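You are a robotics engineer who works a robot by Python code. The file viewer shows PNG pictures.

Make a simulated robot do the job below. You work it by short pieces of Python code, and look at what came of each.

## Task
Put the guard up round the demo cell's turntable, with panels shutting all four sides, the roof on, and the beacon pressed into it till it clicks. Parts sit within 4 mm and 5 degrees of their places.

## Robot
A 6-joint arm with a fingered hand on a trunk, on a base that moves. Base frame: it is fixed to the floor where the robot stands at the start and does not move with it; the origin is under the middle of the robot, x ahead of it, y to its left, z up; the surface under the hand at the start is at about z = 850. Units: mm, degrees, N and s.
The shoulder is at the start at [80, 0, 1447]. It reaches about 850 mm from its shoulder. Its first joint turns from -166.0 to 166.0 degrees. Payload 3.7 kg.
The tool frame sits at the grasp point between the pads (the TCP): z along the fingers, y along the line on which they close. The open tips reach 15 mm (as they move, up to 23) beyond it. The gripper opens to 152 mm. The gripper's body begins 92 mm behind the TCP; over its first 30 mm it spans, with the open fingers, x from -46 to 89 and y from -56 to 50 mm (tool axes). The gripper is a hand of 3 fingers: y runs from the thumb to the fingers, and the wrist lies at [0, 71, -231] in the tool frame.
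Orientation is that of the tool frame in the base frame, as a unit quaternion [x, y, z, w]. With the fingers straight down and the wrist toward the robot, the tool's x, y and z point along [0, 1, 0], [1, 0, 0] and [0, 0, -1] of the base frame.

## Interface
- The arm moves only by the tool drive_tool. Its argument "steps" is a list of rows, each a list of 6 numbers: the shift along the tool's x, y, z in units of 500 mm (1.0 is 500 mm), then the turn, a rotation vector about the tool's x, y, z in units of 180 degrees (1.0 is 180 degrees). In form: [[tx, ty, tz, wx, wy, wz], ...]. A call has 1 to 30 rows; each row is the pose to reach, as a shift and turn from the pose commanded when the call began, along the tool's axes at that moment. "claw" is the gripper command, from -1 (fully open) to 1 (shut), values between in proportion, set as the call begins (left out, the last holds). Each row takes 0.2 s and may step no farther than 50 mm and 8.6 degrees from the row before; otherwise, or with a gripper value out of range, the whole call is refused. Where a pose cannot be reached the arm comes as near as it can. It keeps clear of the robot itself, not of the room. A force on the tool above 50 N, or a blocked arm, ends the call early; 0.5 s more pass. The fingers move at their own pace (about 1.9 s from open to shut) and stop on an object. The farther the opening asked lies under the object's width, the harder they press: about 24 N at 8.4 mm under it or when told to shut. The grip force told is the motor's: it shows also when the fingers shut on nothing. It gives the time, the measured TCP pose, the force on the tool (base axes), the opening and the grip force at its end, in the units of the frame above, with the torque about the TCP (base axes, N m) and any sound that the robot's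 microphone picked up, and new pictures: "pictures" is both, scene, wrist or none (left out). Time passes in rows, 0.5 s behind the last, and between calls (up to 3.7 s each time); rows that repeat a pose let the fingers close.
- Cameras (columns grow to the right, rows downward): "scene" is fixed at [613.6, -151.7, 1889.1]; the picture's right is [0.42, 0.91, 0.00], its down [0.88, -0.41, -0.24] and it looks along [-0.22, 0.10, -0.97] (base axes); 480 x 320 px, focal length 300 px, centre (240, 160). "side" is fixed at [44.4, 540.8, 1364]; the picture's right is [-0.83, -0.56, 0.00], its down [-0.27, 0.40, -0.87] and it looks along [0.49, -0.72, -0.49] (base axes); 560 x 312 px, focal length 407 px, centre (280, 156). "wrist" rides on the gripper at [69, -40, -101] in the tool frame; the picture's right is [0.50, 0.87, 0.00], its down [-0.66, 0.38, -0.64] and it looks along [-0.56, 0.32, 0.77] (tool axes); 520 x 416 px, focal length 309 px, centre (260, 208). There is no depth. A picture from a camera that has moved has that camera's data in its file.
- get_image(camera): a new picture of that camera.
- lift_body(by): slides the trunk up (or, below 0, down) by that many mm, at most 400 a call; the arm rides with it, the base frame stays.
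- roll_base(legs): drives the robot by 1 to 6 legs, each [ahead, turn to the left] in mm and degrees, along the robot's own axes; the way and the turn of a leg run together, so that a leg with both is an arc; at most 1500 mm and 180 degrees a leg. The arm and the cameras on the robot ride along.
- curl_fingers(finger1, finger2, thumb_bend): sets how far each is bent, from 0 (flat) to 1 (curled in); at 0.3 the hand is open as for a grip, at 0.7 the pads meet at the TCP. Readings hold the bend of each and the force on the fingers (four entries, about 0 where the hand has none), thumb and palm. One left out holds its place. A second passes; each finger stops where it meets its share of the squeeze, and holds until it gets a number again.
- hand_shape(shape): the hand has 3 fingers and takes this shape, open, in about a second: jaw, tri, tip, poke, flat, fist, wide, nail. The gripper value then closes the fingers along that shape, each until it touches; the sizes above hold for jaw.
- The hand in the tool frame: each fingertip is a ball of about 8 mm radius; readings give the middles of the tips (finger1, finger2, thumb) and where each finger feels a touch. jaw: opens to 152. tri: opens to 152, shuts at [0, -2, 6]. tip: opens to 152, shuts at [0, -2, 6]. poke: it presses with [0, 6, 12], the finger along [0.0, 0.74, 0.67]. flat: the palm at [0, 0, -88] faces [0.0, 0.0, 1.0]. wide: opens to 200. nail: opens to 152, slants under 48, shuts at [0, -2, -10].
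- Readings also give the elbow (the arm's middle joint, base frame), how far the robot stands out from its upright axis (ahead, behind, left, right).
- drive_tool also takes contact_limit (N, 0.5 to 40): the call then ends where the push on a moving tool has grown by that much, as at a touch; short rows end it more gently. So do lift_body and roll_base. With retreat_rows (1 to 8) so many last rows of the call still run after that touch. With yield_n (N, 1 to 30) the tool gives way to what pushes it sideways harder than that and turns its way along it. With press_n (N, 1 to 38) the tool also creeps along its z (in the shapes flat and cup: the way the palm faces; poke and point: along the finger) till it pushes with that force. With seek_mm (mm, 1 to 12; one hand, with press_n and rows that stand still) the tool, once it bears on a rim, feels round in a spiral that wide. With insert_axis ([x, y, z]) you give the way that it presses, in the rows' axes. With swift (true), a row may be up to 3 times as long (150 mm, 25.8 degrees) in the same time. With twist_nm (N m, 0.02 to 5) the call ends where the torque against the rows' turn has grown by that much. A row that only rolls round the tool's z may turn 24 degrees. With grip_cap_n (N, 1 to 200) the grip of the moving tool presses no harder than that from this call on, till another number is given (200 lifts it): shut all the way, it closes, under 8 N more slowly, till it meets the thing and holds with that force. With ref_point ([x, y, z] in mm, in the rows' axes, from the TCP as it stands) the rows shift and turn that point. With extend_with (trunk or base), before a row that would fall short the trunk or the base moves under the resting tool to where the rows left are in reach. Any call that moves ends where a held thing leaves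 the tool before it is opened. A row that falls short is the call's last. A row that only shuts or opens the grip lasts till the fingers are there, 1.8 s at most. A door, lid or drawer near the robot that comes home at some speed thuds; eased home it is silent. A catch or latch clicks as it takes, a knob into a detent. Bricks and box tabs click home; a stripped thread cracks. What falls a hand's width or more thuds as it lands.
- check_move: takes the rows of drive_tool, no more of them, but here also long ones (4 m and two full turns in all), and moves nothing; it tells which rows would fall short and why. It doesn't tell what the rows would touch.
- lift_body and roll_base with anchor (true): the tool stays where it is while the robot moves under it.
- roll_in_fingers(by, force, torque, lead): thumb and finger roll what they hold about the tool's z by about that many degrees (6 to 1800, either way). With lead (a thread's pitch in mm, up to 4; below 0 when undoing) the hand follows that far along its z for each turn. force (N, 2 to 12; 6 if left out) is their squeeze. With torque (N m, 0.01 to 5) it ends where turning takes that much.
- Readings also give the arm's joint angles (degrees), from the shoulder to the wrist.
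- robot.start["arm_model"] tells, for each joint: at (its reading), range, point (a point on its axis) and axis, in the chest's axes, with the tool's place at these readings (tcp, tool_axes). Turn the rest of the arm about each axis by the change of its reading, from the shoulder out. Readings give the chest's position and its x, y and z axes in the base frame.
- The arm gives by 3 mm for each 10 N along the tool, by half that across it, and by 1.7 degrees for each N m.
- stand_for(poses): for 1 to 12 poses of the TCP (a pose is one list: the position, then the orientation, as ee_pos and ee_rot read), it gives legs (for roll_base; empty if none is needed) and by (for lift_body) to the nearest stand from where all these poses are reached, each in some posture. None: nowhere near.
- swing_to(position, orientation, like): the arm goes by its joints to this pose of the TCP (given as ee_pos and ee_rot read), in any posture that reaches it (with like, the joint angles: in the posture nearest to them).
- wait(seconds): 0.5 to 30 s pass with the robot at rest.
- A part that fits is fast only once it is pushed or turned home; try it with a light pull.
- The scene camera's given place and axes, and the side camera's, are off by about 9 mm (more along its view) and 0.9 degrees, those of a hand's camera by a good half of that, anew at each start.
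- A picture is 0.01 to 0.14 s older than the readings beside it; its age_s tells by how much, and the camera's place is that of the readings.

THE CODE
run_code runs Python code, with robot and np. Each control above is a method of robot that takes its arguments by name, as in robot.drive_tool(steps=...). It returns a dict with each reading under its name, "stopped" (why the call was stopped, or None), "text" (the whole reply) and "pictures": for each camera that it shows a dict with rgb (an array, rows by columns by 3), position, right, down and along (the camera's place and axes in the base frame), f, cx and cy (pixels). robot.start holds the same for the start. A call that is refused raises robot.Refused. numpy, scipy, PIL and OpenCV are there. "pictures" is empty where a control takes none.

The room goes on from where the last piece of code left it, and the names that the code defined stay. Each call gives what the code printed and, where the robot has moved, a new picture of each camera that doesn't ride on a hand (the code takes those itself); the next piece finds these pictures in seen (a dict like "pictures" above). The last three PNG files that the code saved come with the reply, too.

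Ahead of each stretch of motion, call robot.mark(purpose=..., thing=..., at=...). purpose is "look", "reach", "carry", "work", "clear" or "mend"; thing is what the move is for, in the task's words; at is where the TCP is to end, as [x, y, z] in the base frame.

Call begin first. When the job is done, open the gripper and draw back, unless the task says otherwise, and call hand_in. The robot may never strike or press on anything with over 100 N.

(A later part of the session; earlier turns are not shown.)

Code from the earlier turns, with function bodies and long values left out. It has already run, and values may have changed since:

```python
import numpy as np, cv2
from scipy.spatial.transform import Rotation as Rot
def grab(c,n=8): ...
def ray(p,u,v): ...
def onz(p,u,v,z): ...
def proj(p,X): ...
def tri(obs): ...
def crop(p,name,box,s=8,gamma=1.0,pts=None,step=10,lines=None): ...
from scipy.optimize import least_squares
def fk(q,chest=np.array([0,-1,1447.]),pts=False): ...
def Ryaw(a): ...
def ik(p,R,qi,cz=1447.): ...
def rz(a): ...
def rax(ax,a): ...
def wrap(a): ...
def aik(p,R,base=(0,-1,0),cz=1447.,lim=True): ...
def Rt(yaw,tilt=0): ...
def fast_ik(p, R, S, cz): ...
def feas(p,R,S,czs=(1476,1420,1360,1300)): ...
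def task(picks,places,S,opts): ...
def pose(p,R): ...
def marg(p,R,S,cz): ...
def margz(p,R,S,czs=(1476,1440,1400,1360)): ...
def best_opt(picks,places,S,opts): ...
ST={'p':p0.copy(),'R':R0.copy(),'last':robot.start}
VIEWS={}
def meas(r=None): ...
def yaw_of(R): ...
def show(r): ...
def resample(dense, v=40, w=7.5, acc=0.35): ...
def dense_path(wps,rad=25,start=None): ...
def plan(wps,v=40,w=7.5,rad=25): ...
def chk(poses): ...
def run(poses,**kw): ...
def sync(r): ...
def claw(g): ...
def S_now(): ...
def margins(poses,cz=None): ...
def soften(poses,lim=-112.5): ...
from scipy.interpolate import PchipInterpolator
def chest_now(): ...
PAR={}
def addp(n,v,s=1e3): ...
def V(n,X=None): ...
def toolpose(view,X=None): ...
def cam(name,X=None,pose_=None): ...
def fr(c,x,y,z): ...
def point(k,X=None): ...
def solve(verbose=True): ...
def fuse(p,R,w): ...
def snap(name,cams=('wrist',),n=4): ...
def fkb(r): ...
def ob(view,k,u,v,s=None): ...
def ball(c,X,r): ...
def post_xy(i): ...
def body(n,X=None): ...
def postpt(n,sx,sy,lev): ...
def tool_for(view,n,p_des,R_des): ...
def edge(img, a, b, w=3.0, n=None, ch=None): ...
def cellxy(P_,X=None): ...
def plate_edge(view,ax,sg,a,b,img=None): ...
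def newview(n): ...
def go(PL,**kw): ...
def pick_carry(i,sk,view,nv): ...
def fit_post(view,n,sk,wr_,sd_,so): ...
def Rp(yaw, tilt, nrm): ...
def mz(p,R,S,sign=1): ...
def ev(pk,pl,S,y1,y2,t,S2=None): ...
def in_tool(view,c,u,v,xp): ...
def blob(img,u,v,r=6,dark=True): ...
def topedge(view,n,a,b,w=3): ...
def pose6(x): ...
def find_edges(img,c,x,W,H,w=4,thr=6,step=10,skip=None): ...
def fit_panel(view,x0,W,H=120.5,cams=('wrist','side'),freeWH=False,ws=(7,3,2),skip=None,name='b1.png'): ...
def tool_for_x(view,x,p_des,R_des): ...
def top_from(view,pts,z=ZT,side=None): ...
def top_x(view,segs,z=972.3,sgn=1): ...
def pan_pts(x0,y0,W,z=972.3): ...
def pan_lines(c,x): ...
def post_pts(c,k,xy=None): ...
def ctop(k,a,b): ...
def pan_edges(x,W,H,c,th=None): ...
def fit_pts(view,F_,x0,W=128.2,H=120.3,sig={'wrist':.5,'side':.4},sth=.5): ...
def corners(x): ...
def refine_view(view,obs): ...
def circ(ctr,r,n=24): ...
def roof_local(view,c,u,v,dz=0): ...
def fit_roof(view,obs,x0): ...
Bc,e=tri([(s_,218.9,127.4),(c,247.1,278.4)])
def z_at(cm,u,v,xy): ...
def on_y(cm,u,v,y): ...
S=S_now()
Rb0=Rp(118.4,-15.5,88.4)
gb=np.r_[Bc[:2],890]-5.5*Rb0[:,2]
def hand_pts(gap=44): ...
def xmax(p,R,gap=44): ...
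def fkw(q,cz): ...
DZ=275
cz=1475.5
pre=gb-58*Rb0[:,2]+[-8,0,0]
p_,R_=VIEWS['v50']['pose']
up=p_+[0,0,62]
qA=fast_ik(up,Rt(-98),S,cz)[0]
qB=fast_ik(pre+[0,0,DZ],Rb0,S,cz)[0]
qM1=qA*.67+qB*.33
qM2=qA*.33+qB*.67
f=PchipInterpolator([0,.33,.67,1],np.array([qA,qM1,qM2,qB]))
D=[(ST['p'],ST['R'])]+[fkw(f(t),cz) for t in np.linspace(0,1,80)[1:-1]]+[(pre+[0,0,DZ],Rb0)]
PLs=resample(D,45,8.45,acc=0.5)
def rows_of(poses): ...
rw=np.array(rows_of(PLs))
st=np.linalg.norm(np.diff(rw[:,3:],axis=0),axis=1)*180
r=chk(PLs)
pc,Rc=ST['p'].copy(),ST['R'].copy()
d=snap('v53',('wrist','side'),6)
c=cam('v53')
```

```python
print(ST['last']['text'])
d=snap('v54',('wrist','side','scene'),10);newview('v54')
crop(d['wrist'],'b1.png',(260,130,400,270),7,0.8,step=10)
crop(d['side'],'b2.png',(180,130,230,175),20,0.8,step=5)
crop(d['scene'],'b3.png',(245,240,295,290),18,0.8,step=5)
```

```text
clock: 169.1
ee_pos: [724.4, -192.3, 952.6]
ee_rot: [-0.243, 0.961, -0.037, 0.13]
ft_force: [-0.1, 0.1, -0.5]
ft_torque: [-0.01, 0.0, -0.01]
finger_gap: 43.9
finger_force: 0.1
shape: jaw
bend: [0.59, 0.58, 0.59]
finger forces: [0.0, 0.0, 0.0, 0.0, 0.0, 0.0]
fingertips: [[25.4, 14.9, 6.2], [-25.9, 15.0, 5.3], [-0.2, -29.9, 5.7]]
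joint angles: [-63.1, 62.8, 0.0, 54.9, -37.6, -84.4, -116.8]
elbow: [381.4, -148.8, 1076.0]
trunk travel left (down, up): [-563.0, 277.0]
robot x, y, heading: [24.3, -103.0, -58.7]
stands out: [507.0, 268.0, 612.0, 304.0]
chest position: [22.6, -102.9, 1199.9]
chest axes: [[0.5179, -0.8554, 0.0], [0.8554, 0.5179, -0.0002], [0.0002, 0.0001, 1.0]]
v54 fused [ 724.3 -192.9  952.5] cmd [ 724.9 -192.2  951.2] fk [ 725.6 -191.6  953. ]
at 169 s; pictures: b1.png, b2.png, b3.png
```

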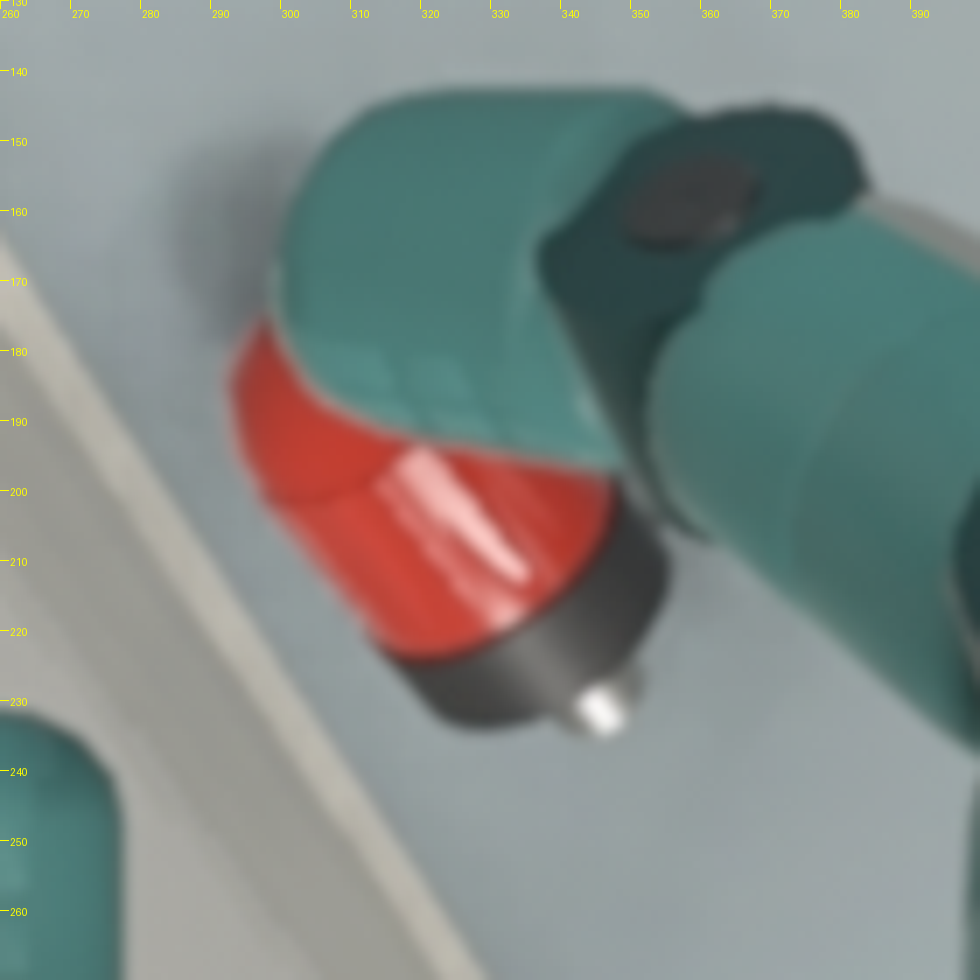

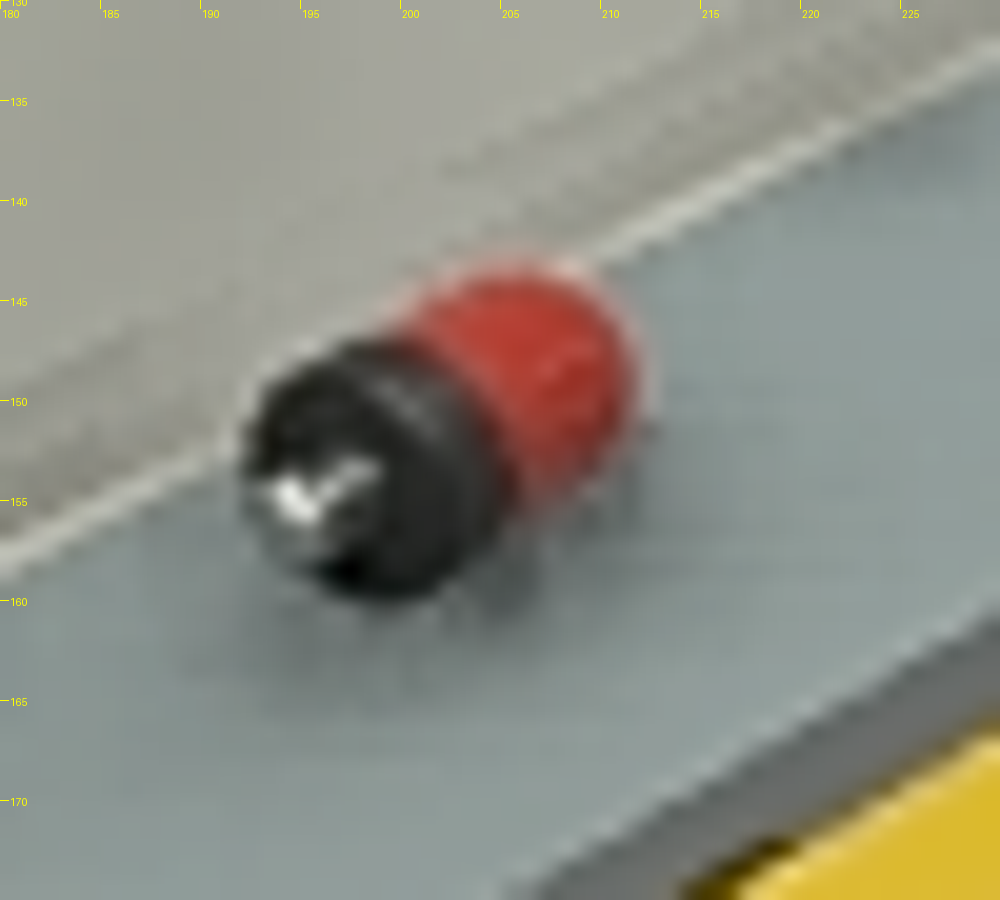

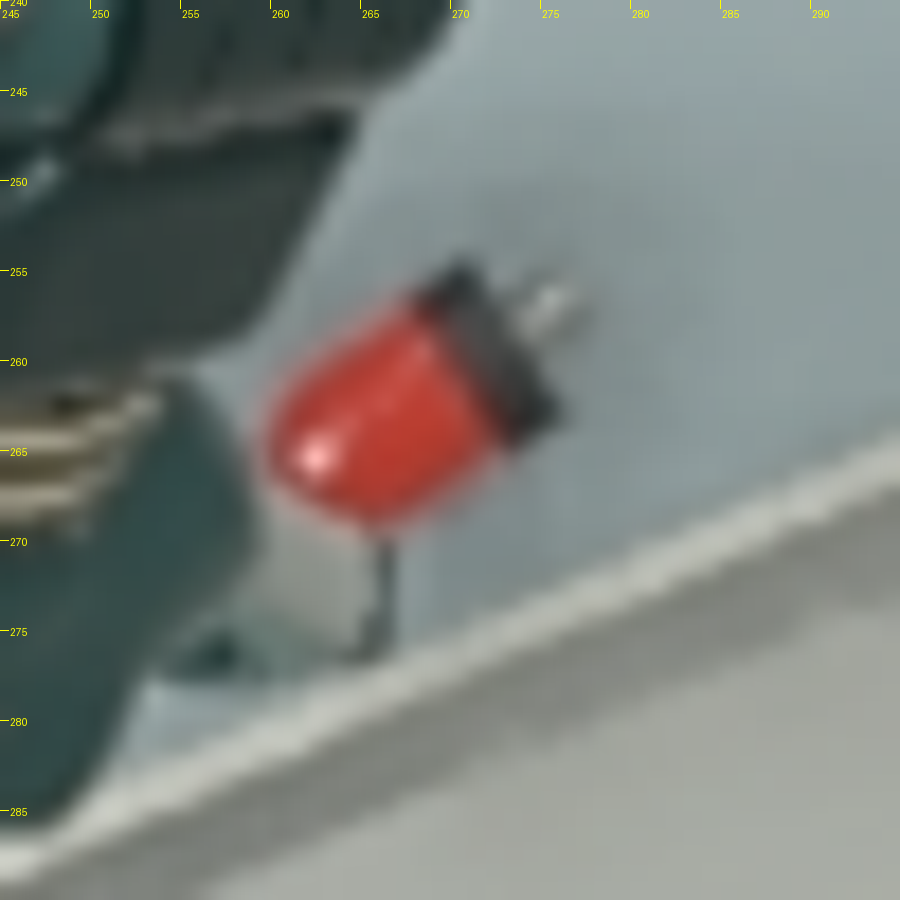

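```python
import inspect
snap('v55',('wrist','side','scene'),6);newview('v55')
v=VIEWS['v55']
crop(v['side'],'a.png',(180,132,225,172),20,step=5)
crop(v['scene'],'b.png',(245,240,295,280),20,step=5)
crop(v['wrist'],'c.png',(0,0,520,416),2,step=50)
print(ST['last']['text'])
```

```text
v55 fused [ 724.3 -192.9  952.5] cmd [ 724.9 -192.2  951.2] fk [ 725.6 -191.6  953. ]
clock: 169.1
ee_pos: [724.4, -192.3, 952.6]
ee_rot: [-0.243, 0.961, -0.037, 0.13]
ft_force: [-0.1, 0.1, -0.5]
ft_torque: [-0.01, 0.0, -0.01]
finger_gap: 43.9
finger_force: 0.1
shape: jaw
bend: [0.59, 0.58, 0.59]
finger forces: [0.0, 0.0, 0.0, 0.0, 0.0, 0.0]
fingertips: [[25.4, 14.9, 6.2], [-25.9, 15.0, 5.3], [-0.2, -29.9, 5.7]]
joint angles: [-63.1, 62.8, 0.0, 54.9, -37.6, -84.4, -116.8]
elbow: [381.4, -148.8, 1076.0]
trunk travel left (down, up): [-563.0, 277.0]
robot x, y, heading: [24.3, -103.0, -58.7]
stands out: [507.0, 268.0, 612.0, 304.0]
chest position: [22.6, -102.9, 1199.9]
chest axes: [[0.5179, -0.8554, 0.0], [0.8554, 0.5179, -0.0002], [0.0002, 0.0001, 1.0]]
at 169 s; pictures: a.png, b.png, c.png
```

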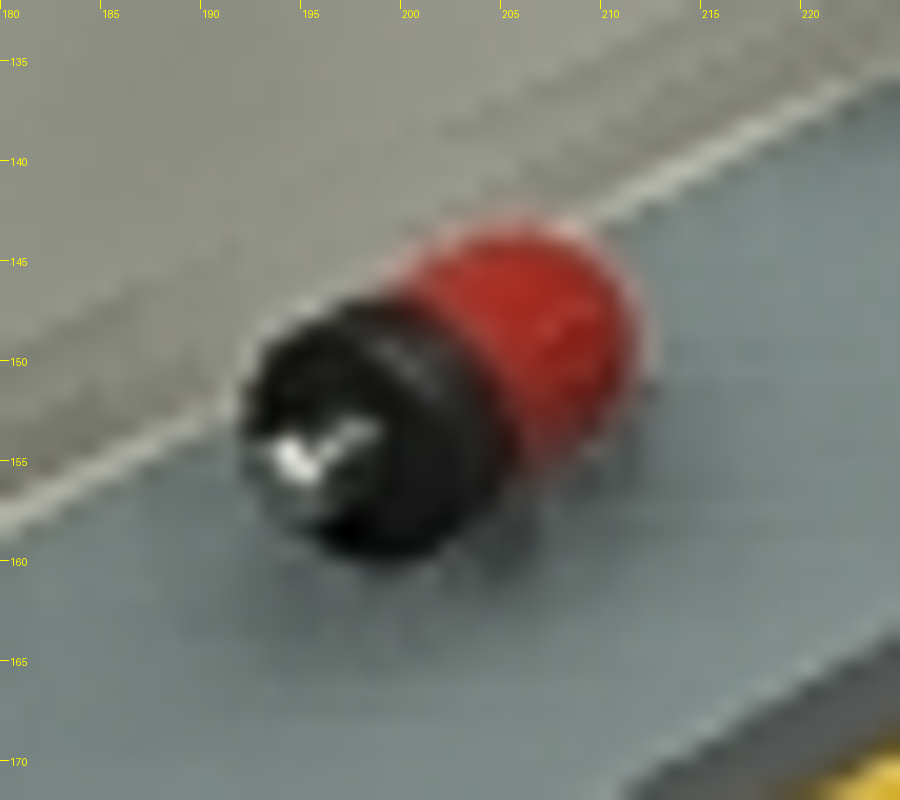

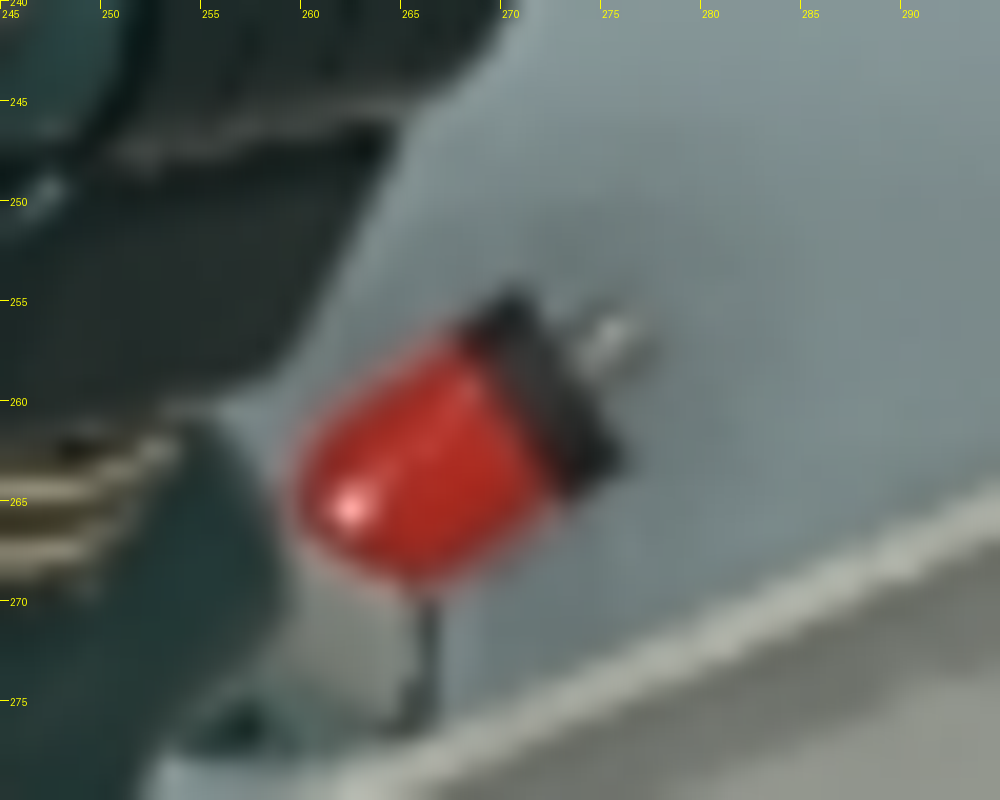

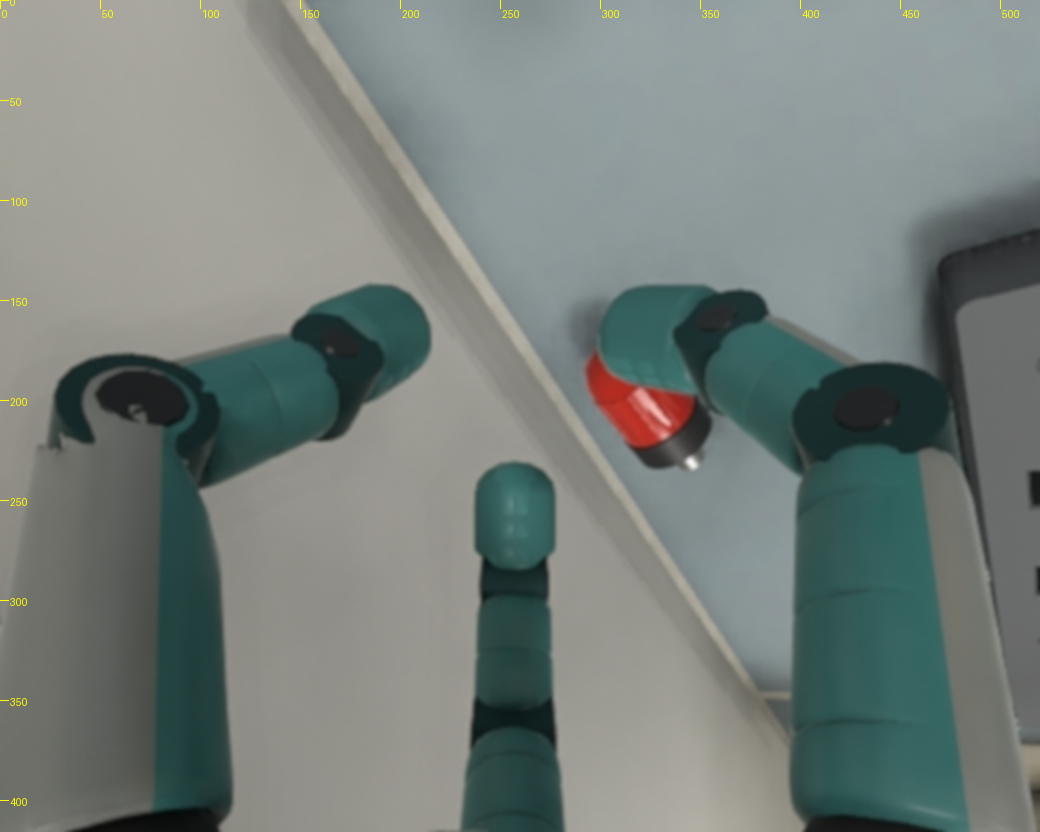

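```python
cs,cc,cw=cam('side'),cam('scene'),cam('v55')
D,e=tri([(cs,205.9,149.3),(cc,264.6,264.4)]);print('dome',D.round(1),e)
B_,e=tri([(cs,198.3,154.0),(cc,273.5,258.8)]);print('base',B_.round(1),e)
T_,e=tri([(cs,194.7,155.8),(cc,276.8,256.5),(cw,347,232)]);print('tip',T_.round(1),e)
def circ3(c0,ax,r,n=37):
    a=np.cross(ax,[0,0,1.]) if abs(ax[2])<0.95 else np.cross(ax,[1.,0,0]);a/=np.linalg.norm(a);b=np.cross(ax,a)
    return np.array([c0+r*(a*np.cos(t)+b*np.sin(t)) for t in np.linspace(0,2*np.pi,n)])
def bmodel(c,Bb,ax):
    # Bb base bottom centre; ax toward dome
    L=[proj(c,circ3(Bb,ax,17)),proj(c,circ3(Bb+12*ax,ax,17)),proj(c,circ3(Bb-16*ax,ax,4.7)),ball(c,Bb+34*ax,16)]
    return L
ax=(D-B_)/np.linalg.norm(D-B_);print(ax,np.linalg.norm(D-B_))
crop(v['side'],'a.png',(180,132,225,172),20,step=5,lines=bmodel(cs,B_,ax))
crop(v['scene'],'b.png',(245,240,295,280),20,step=5,lines=bmodel(cc,B_,ax))
crop(v['wrist'],'c.png',(270,150,380,250),9,step=10,lines=bmodel(cw,B_,ax))
```

```text
dome [ 738.5 -125.4  864.5] [array([-0.3, -0. ]), array([-0.2, -0.1])]
base [733.9 -92.4 866.6] [array([-0.5, -0. ]), array([-0.3, -0.2])]
tip [731.7 -78.5 869.2] [array([-0.3, -0.3]), array([ 0. , -0.3]), array([-0.4, -1.1])]
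[ 0.13580797 -0.98855764 -0.06565048] 33.35578364534418
at 169 s; pictures: a.png, b.png, c.png
```

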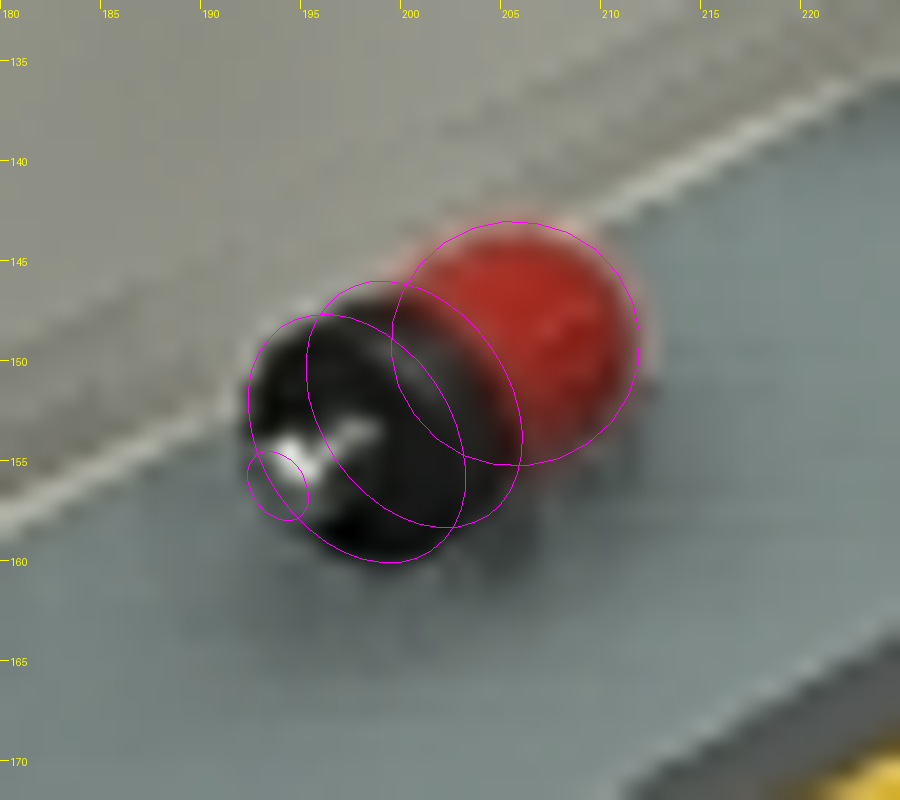

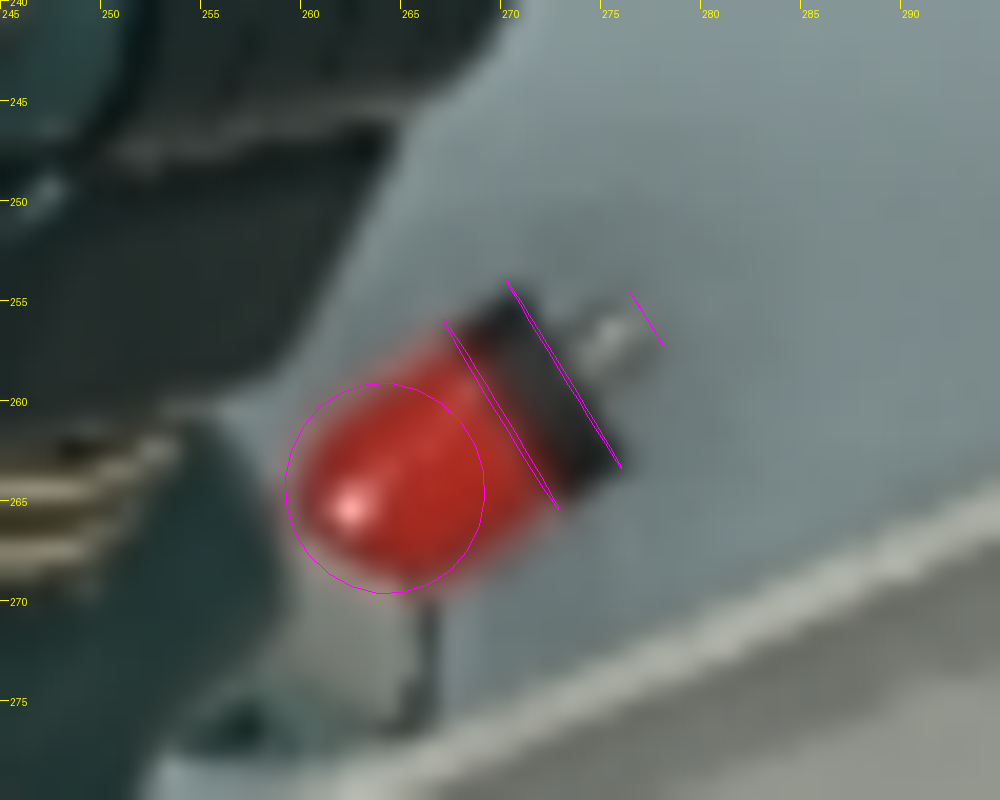

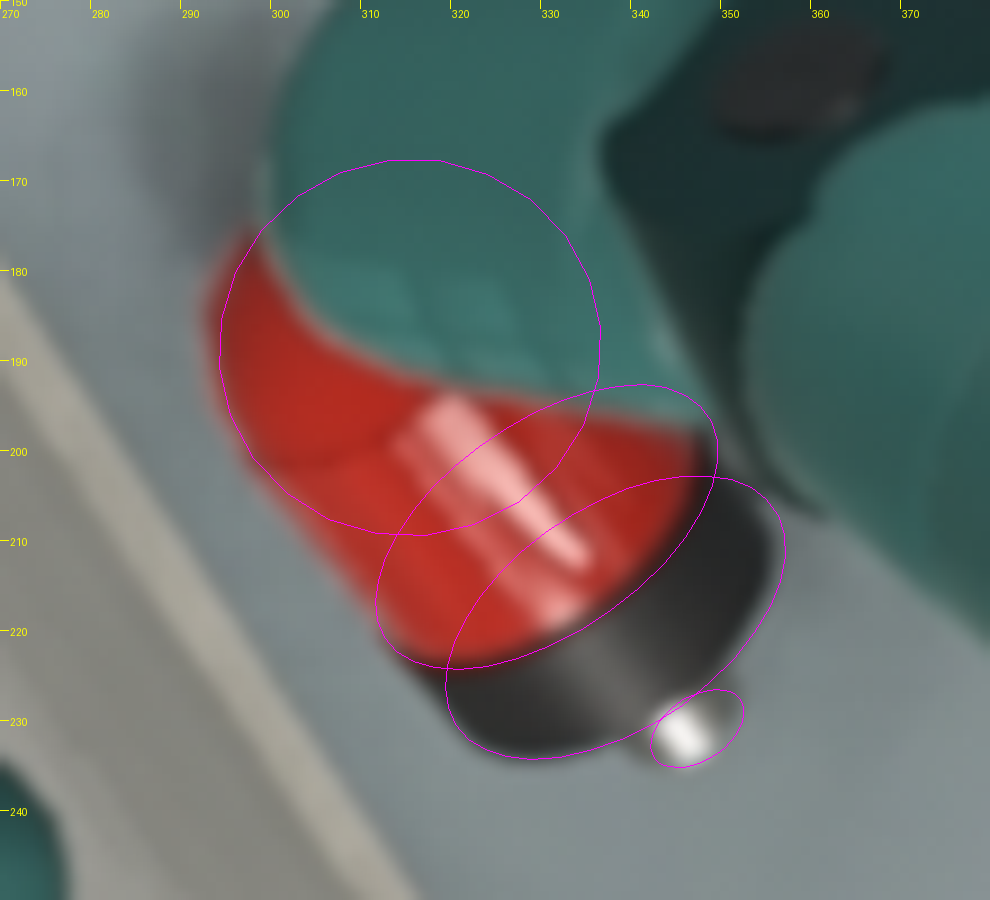

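```python
crop(v['side'],'a.png',(0,0,560,312),2,step=50)
crop(v['scene'],'b.png',(0,0,480,320),3,step=50)
print({k:np.round(V(k),1) for k in PAR if not k.startswith('d_')} if isinstance(PAR,dict) else PAR)
```

```text
{'he': array([ 5.3, -2.4, -3.3,  0.8,  0.2, -0.4]), 'scene': array([-5.7,  7.5,  5.7, -0.1, -0.1, -0.7]), 'side': array([-1.1, -0. ,  2.7,  0.3, -0.2, -0.3]), 'cell': array([380.4,  53.9,  -1.6]), 'ab': array([ 69.9, 105. ]), 'zp': array([876.4]), 'sw': array([11.3]), 'rack': array([617.7, 142.1,  -1.5]), 'pitch': array([60.]), 'zr': array([874.2]), 'rw': array([10.8]), 'zt': array([997.8]), 'pw': array([9.8]), 'pin': array([12.9]), 'lean1': array([-0.2,  0. ]), 'lean2': array([-0.2,  0.2]), 'lean3': array([-0.3,  0.1]), 'lean4': array([0. , 0.2]), 'P_n1': array([351. ,  69.7, 912. ]), 'P_n2': array([381.9,  98.7, 912. ]), 'P_n3': array([410.5,  67.9, 912. ]), 'P_n4': array([380.1,  38.8, 912. ]), 'P_r1': array([ 236. , -405.8,  869.2]), 'P_r2': array([ 326.3, -216.2,  869.2]), 'P_r3': array([ 452.6, -276.6,  869.2]), 'P_r4': array([ 361.9, -465.9,  869.2]), 'P_col': array([ 344.2, -341. ,  888.5]), 'P_k1': array([ 494.2, -227.2,  850.7]), 'P_k2': array([ 652.7, -231.3,  850.7]), 'P_k3': array([ 488.4, -443.5,  850.7]), 'P_hole': array([611.7, -97.7, 874.2]), 'plen': array([144.2]), 'bw': array([9.7]), 'h5': array([ 3.2430e+02,  1.6470e+02,  1.0396e+03,  7.0000e-01,  5.5000e+00,
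       -1.5000e+00]), 'hxy': array([ 92.9, 128.1]), 'h6': array([ 3.1160e+02,  1.6150e+02,  1.0253e+03,  2.0000e-01, -1.8000e+00,
       -1.4000e+00]), 'h11': array([ 3.0910e+02, -5.1300e+01,  1.0329e+03,  1.6000e+00,  1.0000e-01,
       -9.4000e+00]), 'h15': array([ 4.5250e+02, -5.4500e+01,  1.0297e+03,  3.0000e-01,  3.3000e+00,
       -2.0000e+00]), 'zpan': array([973.]), 'pn4': array([633.5,  -1.6]), 'pn3': array([591.4,  -1.5]), 'pn2': array([550.1,  -1.4]), 'pn1': array([508. ,  -1.7]), 'ztc': array([998.7]), 'lnA': array([ 0.4, -0.3]), 'lnB': array([-0., -0.]), 'lnC': array([ 0.1, -0. ]), 'lnD': array([0.3, 0.1])}
at 169 s; pictures: a.png, b.png
```

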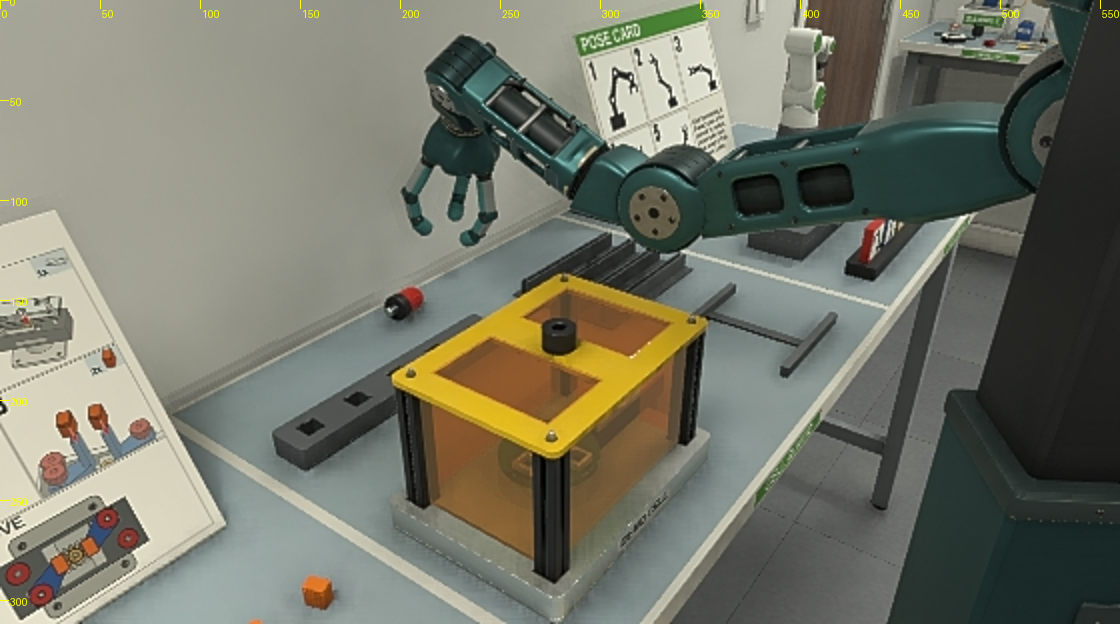

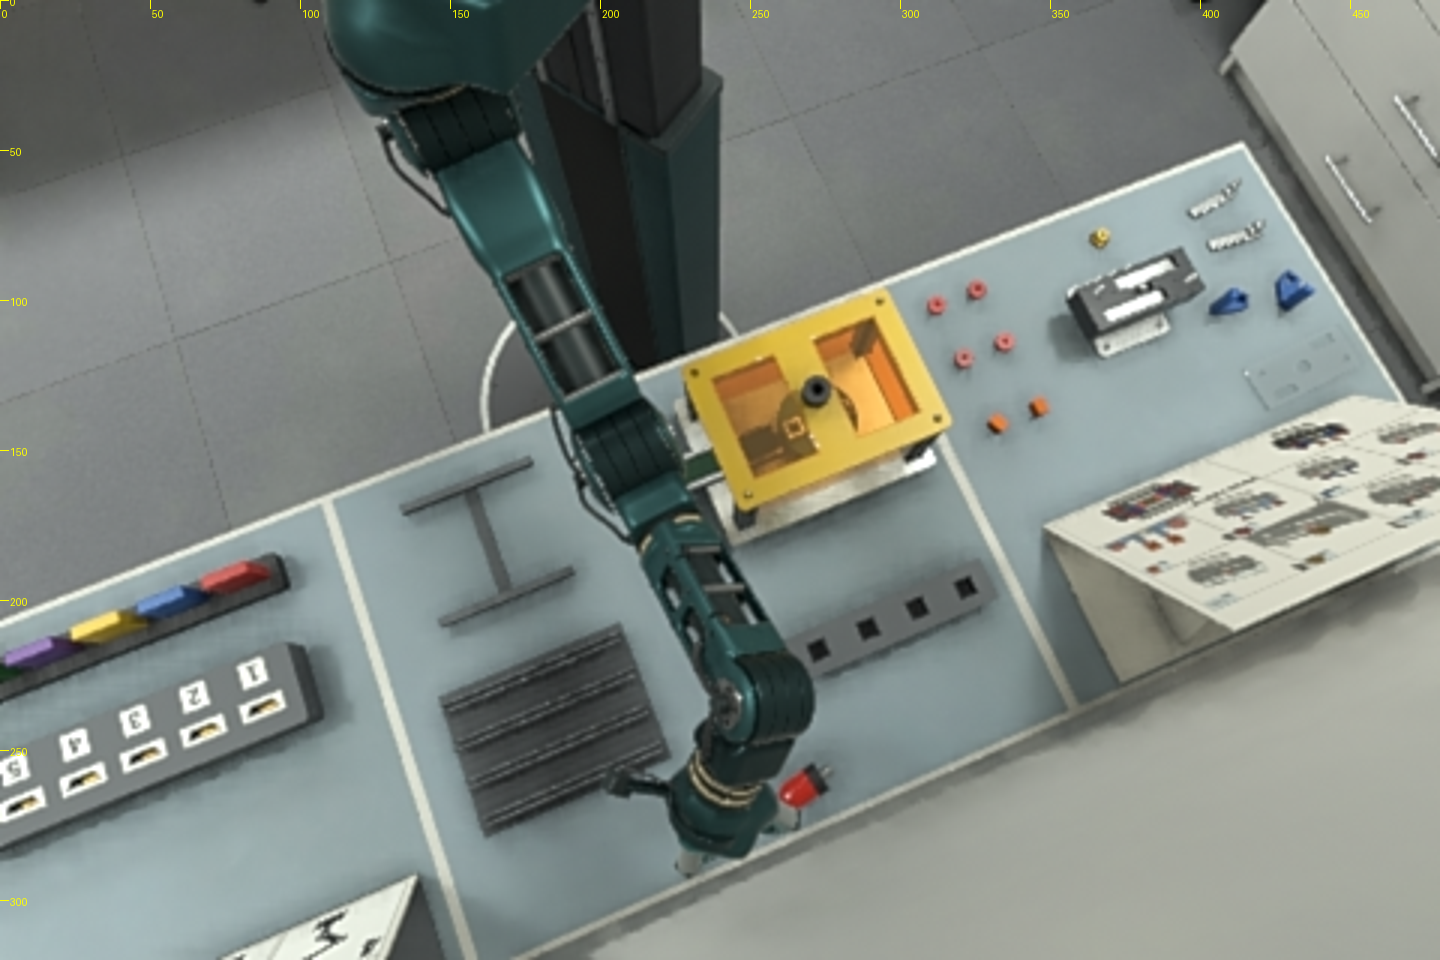

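```python
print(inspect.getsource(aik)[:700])
Bb=np.array([734.1,-92.4,866.4]);Dm=np.array([739.0,-125.6,864.9]);bax=(Dm-Bb)/np.linalg.norm(Dm-Bb)
def sd_axis(P,Bb=Bb,bax=bax):
    s=np.clip((P-Bb)@bax,-100,34);return P-(Bb+s*bax)
U3=[np.array([np.cos(np.radians(a)),np.sin(np.radians(a)),0]) for a in (30,150,270)]
def grip_solve(R,zlow,tab=849.3):
    # three tips touch; lowest tip centre at zlow over the table
    def f(x):
        T=[x[:3]+R@(u*x[3]+[0,0,6]) for u in U3]
        return [np.linalg.norm(sd_axis(t))-24 for t in T]+[min(t[2] for t in T)-tab-zlow]
    s=least_squares(f,np.r_[Bb+30*bax+[0,0,6],27.]);x=s.x
    T=[x[:3]+R@(u*x[3]+[0,0,6]) for u in U3]
    ang=[np.degrees(np.arccos(sd_axis(t)@(R@u)/24)) for t,u in zip(T,U3)]
    return x[:3],x[3],np.array(T),np.round(ang,1),s.cost
yaw0=np.degrees(np.arctan2(-bax[1],-bax[0]));print('yaw0',yaw0)
hor=-bax*[1,1,0];hor/=np.linalg.norm(hor)
def Rpick(phi,al,dy=0): return rax(hor,-phi)@Ryaw(yaw0+dy)@rax([1,0,0],-al)
for phi in (10,15,20,25):
  for al in (0,5,10,15):
    R=Rpick(phi,al);p,r,T,ang,c=grip_solve(R,12.5)
    print(phi,al,'z',R[:,2].round(2),'p',p.round(1),'r %.1f'%r,'tipz',(T[:,2]-849.3).round(1),'s',((T-Bb)@bax).round(0),ang,'xmax %.0f'%xmax(p,R,2*(r+4)-16),[margins([(p,R)],cz)[0] for cz in (1200,1250)])
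```

```text
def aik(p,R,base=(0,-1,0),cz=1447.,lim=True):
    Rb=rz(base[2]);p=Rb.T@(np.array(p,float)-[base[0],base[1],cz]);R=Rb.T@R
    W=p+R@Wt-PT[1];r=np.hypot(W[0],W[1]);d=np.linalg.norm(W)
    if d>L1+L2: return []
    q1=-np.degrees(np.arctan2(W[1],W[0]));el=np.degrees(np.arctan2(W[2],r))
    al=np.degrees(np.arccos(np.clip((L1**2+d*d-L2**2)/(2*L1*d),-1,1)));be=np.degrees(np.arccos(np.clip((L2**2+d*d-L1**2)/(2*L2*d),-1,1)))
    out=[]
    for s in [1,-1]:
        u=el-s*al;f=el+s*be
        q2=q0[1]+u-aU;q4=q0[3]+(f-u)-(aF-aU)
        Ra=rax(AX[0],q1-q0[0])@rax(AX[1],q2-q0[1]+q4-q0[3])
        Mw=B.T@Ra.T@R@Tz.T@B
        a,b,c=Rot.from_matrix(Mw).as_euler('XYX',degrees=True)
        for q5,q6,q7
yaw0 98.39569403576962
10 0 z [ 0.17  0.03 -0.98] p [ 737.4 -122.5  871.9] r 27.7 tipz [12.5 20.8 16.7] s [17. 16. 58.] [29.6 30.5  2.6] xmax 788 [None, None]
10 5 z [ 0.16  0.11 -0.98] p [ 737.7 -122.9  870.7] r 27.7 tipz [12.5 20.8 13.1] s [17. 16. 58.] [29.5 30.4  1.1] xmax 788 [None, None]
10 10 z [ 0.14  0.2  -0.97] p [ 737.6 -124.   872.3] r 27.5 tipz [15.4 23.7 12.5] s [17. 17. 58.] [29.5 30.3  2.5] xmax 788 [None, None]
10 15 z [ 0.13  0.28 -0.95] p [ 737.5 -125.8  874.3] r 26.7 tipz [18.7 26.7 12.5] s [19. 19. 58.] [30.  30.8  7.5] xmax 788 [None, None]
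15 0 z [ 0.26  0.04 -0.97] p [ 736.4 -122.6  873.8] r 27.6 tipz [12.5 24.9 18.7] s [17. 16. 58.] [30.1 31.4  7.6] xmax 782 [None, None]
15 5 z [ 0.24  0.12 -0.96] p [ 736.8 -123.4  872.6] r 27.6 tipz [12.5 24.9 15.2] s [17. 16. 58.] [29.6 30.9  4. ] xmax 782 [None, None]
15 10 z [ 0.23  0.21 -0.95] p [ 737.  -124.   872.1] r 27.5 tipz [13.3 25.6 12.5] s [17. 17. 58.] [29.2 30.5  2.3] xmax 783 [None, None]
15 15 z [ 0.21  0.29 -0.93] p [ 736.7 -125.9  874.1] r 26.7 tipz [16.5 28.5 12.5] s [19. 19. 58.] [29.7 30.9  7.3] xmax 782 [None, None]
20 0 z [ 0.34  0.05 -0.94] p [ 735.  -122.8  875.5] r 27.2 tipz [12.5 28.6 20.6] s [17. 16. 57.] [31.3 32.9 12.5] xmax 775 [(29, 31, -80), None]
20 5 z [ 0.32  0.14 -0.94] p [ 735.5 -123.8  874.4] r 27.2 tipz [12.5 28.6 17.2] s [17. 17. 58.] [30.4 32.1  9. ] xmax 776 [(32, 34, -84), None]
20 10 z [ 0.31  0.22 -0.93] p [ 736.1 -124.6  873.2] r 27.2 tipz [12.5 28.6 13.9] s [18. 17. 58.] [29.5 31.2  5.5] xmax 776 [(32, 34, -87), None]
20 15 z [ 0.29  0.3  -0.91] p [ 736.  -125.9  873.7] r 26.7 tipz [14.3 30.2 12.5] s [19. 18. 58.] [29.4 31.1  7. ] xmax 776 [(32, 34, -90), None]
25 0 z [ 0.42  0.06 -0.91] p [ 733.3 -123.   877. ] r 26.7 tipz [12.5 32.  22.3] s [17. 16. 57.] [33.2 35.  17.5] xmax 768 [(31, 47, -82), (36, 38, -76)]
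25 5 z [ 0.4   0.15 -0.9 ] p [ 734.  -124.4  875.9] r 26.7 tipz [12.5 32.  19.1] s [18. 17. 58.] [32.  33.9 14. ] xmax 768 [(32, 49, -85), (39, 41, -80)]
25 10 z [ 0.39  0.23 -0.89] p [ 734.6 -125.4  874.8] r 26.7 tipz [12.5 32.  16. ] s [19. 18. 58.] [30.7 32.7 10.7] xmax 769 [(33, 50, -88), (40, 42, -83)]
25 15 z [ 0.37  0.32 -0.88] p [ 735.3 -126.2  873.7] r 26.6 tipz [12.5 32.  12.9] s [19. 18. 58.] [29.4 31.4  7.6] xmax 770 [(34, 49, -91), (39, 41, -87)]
at 169 s; pictures: none, as the robot has not moved
```

```python
Rk=Rpick(20,11);pk,rk,Tk,ang,c=grip_solve(Rk,12.5)
a_t=Rk.T@bax;b_t=Rk.T@(Bb-pk);print('a_t',a_t.round(3),'b_t',b_t.round(1),pk.round(1),rk,Tk.round(1))
COL=np.array([380.5,53.9,1024.])
def place_pose(psi,a_t,b_t,h=0,col=None):
    # psi: heading of the tool's z
    col=COL if col is None else col
    e3=a_t;e1=np.array([0,0,1.])-e3*e3[2];e1/=np.linalg.norm(e1);e2=np.cross(e3,e1)
    R=rz(psi)@np.stack([e1,e2,e3],0)
    return col+[0,0,h]-R@b_t,R
S=S_now()
for cz in (1200,1300,1400,1476):
    print('cz',cz)
    for psi in range(-180,180,15):
        p,R=place_pose(psi,a_t,b_t)
        o=aik(p,R,base=(S[0]-80,S[1],0),cz=cz,lim=False)
        for j,(q,m,sl) in enumerate(o):
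            q=q.copy();q[0]-=58.7
            if m>0:
                pts=fk(q+np.array([58.7,0,0,0,0,0,0]),np.array([S[0]-80,S[1],cz]),True)[2]
                print('  psi',psi,'br',j,'m %.0f'%m,q.round(0),'elbow',pts[3].round(0),'wrist',pts[5].round(0))
```

```text
a_t [ 0.015 -0.989 -0.149] b_t [-0.3 30.3 13.1] [ 736.2 -124.7  873. ] 27.219277640886457 [[ 713.2 -113.4  861.8]
 [ 757.1 -106.9  877.9]
 [ 743.6 -149.4  862.5]]
cz 1200
  psi -60 br 1 m 11 [-125.   35.    0.   80. -135. -104. -132.] elbow [156.  36. 942.] wrist [ 256.  267. 1020.]
  psi -45 br 1 m 23 [-129.   26.    0.   96. -129.  -92. -131.] elbow [126.   2. 910.] wrist [ 205.  228. 1020.]
  psi -30 br 1 m 35 [-133.   17.    0.  111. -122.  -80. -130.] elbow [103. -41. 885.] wrist [ 166.  177. 1020.]
  psi -15 br 1 m 22 [-134.    8.    0.  125. -114.  -69. -130.] elbow [ 87. -91. 867.] wrist [ 142.  117. 1020.]
  psi 0 br 1 m 10 [-132.   -1.    0.  137. -103.  -57. -128.] elbow [  73. -146.  858.] wrist [ 133.   53. 1020.]
  psi 15 br 0 m 0 [-123.  -11.    0.  147.   93.   40.   54.] elbow [  53. -199.  858.] wrist [ 142.  -11. 1020.]
  psi 15 br 1 m 0 [-123.  -11.    0.  147.  -87.  -40. -126.] elbow [  53. -199.  858.] wrist [ 142.  -11. 1020.]
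  psi 60 br 0 m 3 [-62.  -8.   0. 144. -87.  46. -56.] elbow [  51. -172.  857.] wrist [ 258. -160. 1020.]
  psi 60 br 1 m 3 [-62.  -8.   0. 144.  93. -46. 124.] elbow [  51. -172.  857.] wrist [ 258. -160. 1020.]
  psi 75 br 1 m 13 [-56.   1.   0. 134. 107. -61. 127.] elbow [ 108. -174.  860.] wrist [ 318. -185. 1020.]
  psi 90 br 1 m 26 [-55.  11.   0. 121. 117. -73. 128.] elbow [ 164. -178.  871.] wrist [ 381. -193. 1020.]
  psi 105 br 1 m 31 [-57.  20.   0. 107. 125. -84. 129.] elbow [ 215. -176.  891.] wrist [ 445. -184. 1020.]
  psi 120 br 1 m 20 [-60.  29.   0.  92. 132. -95. 130.] elbow [ 261. -166.  918.] wrist [ 505. -160. 1020.]
  psi 135 br 1 m 7 [ -65.   38.    0.   75.  136. -108.  131.] elbow [ 302. -147.  952.] wrist [ 556. -120. 1020.]
cz 1300
  psi -45 br 1 m 11 [-129.   22.    0.   81. -127. -104. -116.] elbow [119. -20. 996.] wrist [ 205.  228. 1020.]
  psi -30 br 1 m 24 [-133.   12.    0.   97. -124.  -91. -113.] elbow [ 94. -73. 973.] wrist [ 166.  177. 1020.]
  psi -15 br 1 m 36 [-134.    1.    0.  110. -120.  -79. -109.] elbow [  76. -131.  959.] wrist [ 142.  117. 1020.]
  psi 0 br 1 m 26 [-132.  -10.    0.  121. -116.  -65. -102.] elbow [  59. -192.  958.] wrist [ 133.   53. 1020.]
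  psi 15 br 0 m 10 [-123.  -19.    0.  129.   65.   45.   92.] elbow [  31. -244.  967.] wrist [ 142.  -11. 1020.]
  psi 15 br 1 m 18 [-123.  -19.    0.  129. -115.  -45.  -88.] elbow [  31. -244.  967.] wrist [ 142.  -11. 1020.]
  psi 30 br 0 m 14 [-104.  -26.    0.  133.   39.   19.  134.] elbow [ -17. -254.  978.] wrist [ 167.  -70. 1020.]
  psi 30 br 1 m 14 [-104.  -26.    0.  133. -141.  -19.  -46.] elbow [ -17. -254.  978.] wrist [ 167.  -70. 1020.]
  psi 45 br 0 m 15 [ -78.  -25.    0.  132.  -55.   27. -115.] elbow [ -39. -208.  975.] wrist [ 206. -121. 1021.]
  psi 45 br 1 m 15 [-78. -25.   0. 132. 125. -27.  65.] elbow [ -39. -208.  975.] wrist [ 206. -121. 1020.]
  psi 60 br 0 m 3 [-62. -17.   0. 127. -65.  52. -89.] elbow [   0. -175.  963.] wrist [ 258. -160. 1021.]
  psi 60 br 1 m 20 [-62. -17.   0. 127. 115. -52.  91.] elbow [   0. -175.  963.] wrist [ 258. -160. 1020.]
  psi 75 br 1 m 29 [-56.  -7.   0. 118. 117. -70. 102.] elbow [  62. -171.  957.] wrist [ 317. -185. 1020.]
  psi 90 br 1 m 32 [-55.   4.   0. 106. 121. -83. 109.] elbow [ 125. -175.  962.] wrist [ 381. -193. 1020.]
  psi 105 br 1 m 19 [-57.  14.   0.  92. 125. -96. 113.] elbow [ 185. -175.  978.] wrist [ 445. -184. 1020.]
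  psi 120 br 1 m 7 [ -60.   25.    0.   76.  128. -108.  115.] elbow [ 241. -167. 1005.] wrist [ 505. -160. 1020.]
cz 1400
  psi -30 br 1 m 12 [-133.   12.    0.   75. -121. -103.  -95.] elbow [  94.  -72. 1073.] wrist [ 166.  177. 1020.]
  psi -15 br 1 m 25 [-134.    0.    0.   89. -121.  -90.  -90.] elbow [  75. -136. 1059.] wrist [ 142.  117. 1020.]
  psi 0 br 1 m 40 [-132.  -10.    0.  100. -123.  -75.  -81.] elbow [  58. -197. 1058.] wrist [ 133.   53. 1020.]
  psi 15 br 1 m 34 [-123.  -20.    0.  107. -130.  -57.  -64.] elbow [  30. -245. 1067.] wrist [ 142.  -11. 1020.]
  psi 30 br 0 m 16 [-104.  -25.    0.  111.   20.   39.  156.] elbow [ -16. -252. 1077.] wrist [ 167.  -70. 1020.]
  psi 30 br 1 m 4 [-104.  -25.    0.  111. -160.  -39.  -24.] elbow [ -16. -252. 1077.] wrist [ 167.  -70. 1020.]
  psi 45 br 0 m 12 [ -78.  -24.    0.  110.  -33.   43. -141.] elbow [ -37. -208. 1075.] wrist [ 206. -121. 1021.]
  psi 45 br 1 m 17 [-78. -24.   0. 110. 147. -43.  39.] elbow [ -37. -208. 1075.] wrist [ 206. -121. 1020.]
  psi 60 br 1 m 37 [-62. -17.   0. 106. 127. -64.  69.] elbow [  -2. -175. 1064.] wrist [ 258. -160. 1020.]
  psi 75 br 1 m 34 [-56.  -7.   0.  97. 122. -81.  83.] elbow [  56. -171. 1057.] wrist [ 317. -185. 1020.]
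  psi 90 br 1 m 20 [-55.   3.   0.  85. 121. -95.  90.] elbow [ 121. -175. 1061.] wrist [ 381. -193. 1020.]
  psi 105 br 1 m 7 [ -57.   15.    0.   70.  121. -108.   94.] elbow [ 188. -176. 1079.] wrist [ 445. -184. 1020.]
cz 1476
  psi -30 br 1 m 2 [-133.   18.    0.   47. -115. -113.  -75.] elbow [ 104.  -37. 1163.] wrist [ 166.  177. 1020.]
  psi -15 br 1 m 16 [-134.    5.    0.   67. -120.  -99.  -74.] elbow [  82. -111. 1139.] wrist [ 142.  117. 1020.]
  psi 0 br 1 m 30 [-132.   -7.    0.   79. -125.  -85.  -67.] elbow [  64. -176. 1133.] wrist [ 133.   53. 1020.]
  psi 15 br 1 m 28 [-123.  -16.    0.   87. -136.  -69.  -51.] elbow [  41. -224. 1138.] wrist [ 142.  -11. 1020.]
  psi 30 br 0 m 1 [-104.  -21.    0.   91.   15.   54.  162.] elbow [   2. -235. 1145.] wrist [ 167.  -70. 1020.]
  psi 45 br 1 m 11 [-78. -20.   0.  90. 153. -57.  28.] elbow [ -14. -199. 1143.] wrist [ 206. -121. 1020.]
  psi 60 br 1 m 32 [-62. -13.   0.  85. 132. -74.  55.] elbow [  21. -174. 1136.] wrist [ 258. -160. 1020.]
  psi 75 br 1 m 25 [-56.  -4.   0.  76. 123. -90.  68.] elbow [  79. -172. 1133.] wrist [ 317. -185. 1020.]
  psi 90 br 1 m 11 [ -55.    8.    0.   62.  119. -104.   74.] elbow [ 148. -177. 1143.] wrist [ 381. -193. 1020.]
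at 169 s; pictures: none, as the robot has not moved
```

```python
Rk=Rpick(20,11);pk,rk,Tk,ang,c=grip_solve(Rk,13.5)
a_t=Rk.T@bax;b_t=Rk.T@(Bb-pk);print('a_t',a_t.round(3),'b_t',b_t.round(1),pk.round(1),rk,ang)
def P7(p,R): return [float(x) for x in np.r_[p,Rot.from_matrix(R).as_quat()]]
for psi in (-75,-60,-45,-30,-15,0,75,90,105,120,135):
    r=robot.stand_for(poses=[P7(*place_pose(psi,a_t,b_t,h)) for h in (0,40)])
    print(psi,r['text'][:300].replace('\n',' | '))
```

```text
a_t [ 0.015 -0.989 -0.149] b_t [-0.3 30.4 14.2] [ 735.9 -125.1  873.9] 26.97028544570664 [29.9 31.5  7.4]
-75 legs: [[0.0, -45.0], [-106.1, 0.0], [0.0, 45.0]] | by: 0.0
-60 legs: [] | by: -100.0
-45 legs: [[-75.0, 0.0]] | by: 0.0
-30 legs: [[-75.0, 0.0]] | by: 0.0
-15 legs: [[-75.0, 0.0]] | by: 0.0
0 legs: [[0.0, -90.0], [75.0, 0.0], [0.0, 90.0]] | by: 0.0
75 legs: [] | by: 0.0
90 legs: [] | by: 0.0
105 legs: [] | by: 0.0
120 legs: [] | by: 0.0
135 legs: [[0.0, -90.0], [-75.0, 0.0], [0.0, 90.0]] | by: 0.0
at 169 s; pictures: scene, side
```

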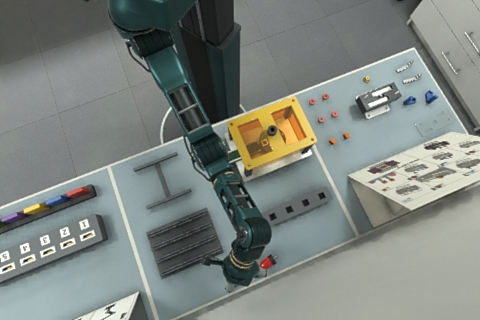

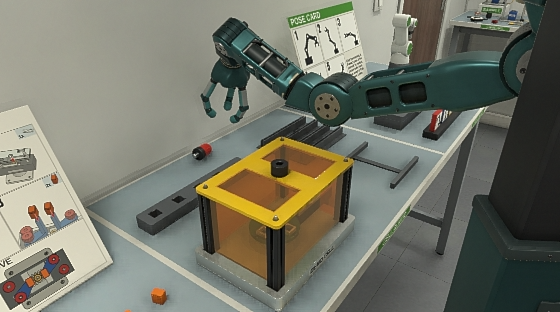

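```python
pre=pk-45*Rk[:,2]
PL=plan([(pre,Rk)],v=25,w=6)
print(len(PL),max(xmax(p,R,52) for p,R in PL),margins(PL))
robot.mark(purpose="mend",thing="beacon (fallen over)",at=[float(x) for x in pk])
r=go(PL,claw=claw(51))
snap('v56',('wrist','side','scene'),4);newview('v56')
v=VIEWS['v56'];cw=cam('v56')
crop(v['wrist'],'c.png',(170,110,390,290),5,step=10,lines=bmodel(cw,Bb,bax))
crop(v['side'],'a.png',(160,90,260,180),10,step=10,lines=bmodel(cs,Bb,bax))
```

```text
7 764.5158852424572 [(30, 55, -115), (29, 54, -112), (28, 53, -108), (26, 52, -103), (25, 51, -99), (25, 50, -96), (24, 50, -94)]
t 170.8 stop None | p [ 721.7 -136.3  916.7] yaw 102.3 z-axis [ 0.303  0.24  -0.922] | F [0.1, -0.5, 0.4] T [0.03, 0.01, 0.02] | gap 51.2 gf 0.1
   q [-63.5, 62.8, 0.0, 49.6, -27.5, -90.5, -94.2] base [24.3, -103.0, -58.7] chest 1199.9 ff [0.1, 0.0, 0.1, 0.1, 0.0, 0.0] tips [[29.5, 16.4, 5.7], [-28.6, 16.9, 5.6], [0.5, -33.7, 6.1]]
v56 fused [ 722.4 -136.2  916.1] cmd [ 722.2 -135.8  915.4] fk [ 723.6 -135.4  917. ]
at 171 s; pictures: scene, side, c.png, a.png
```

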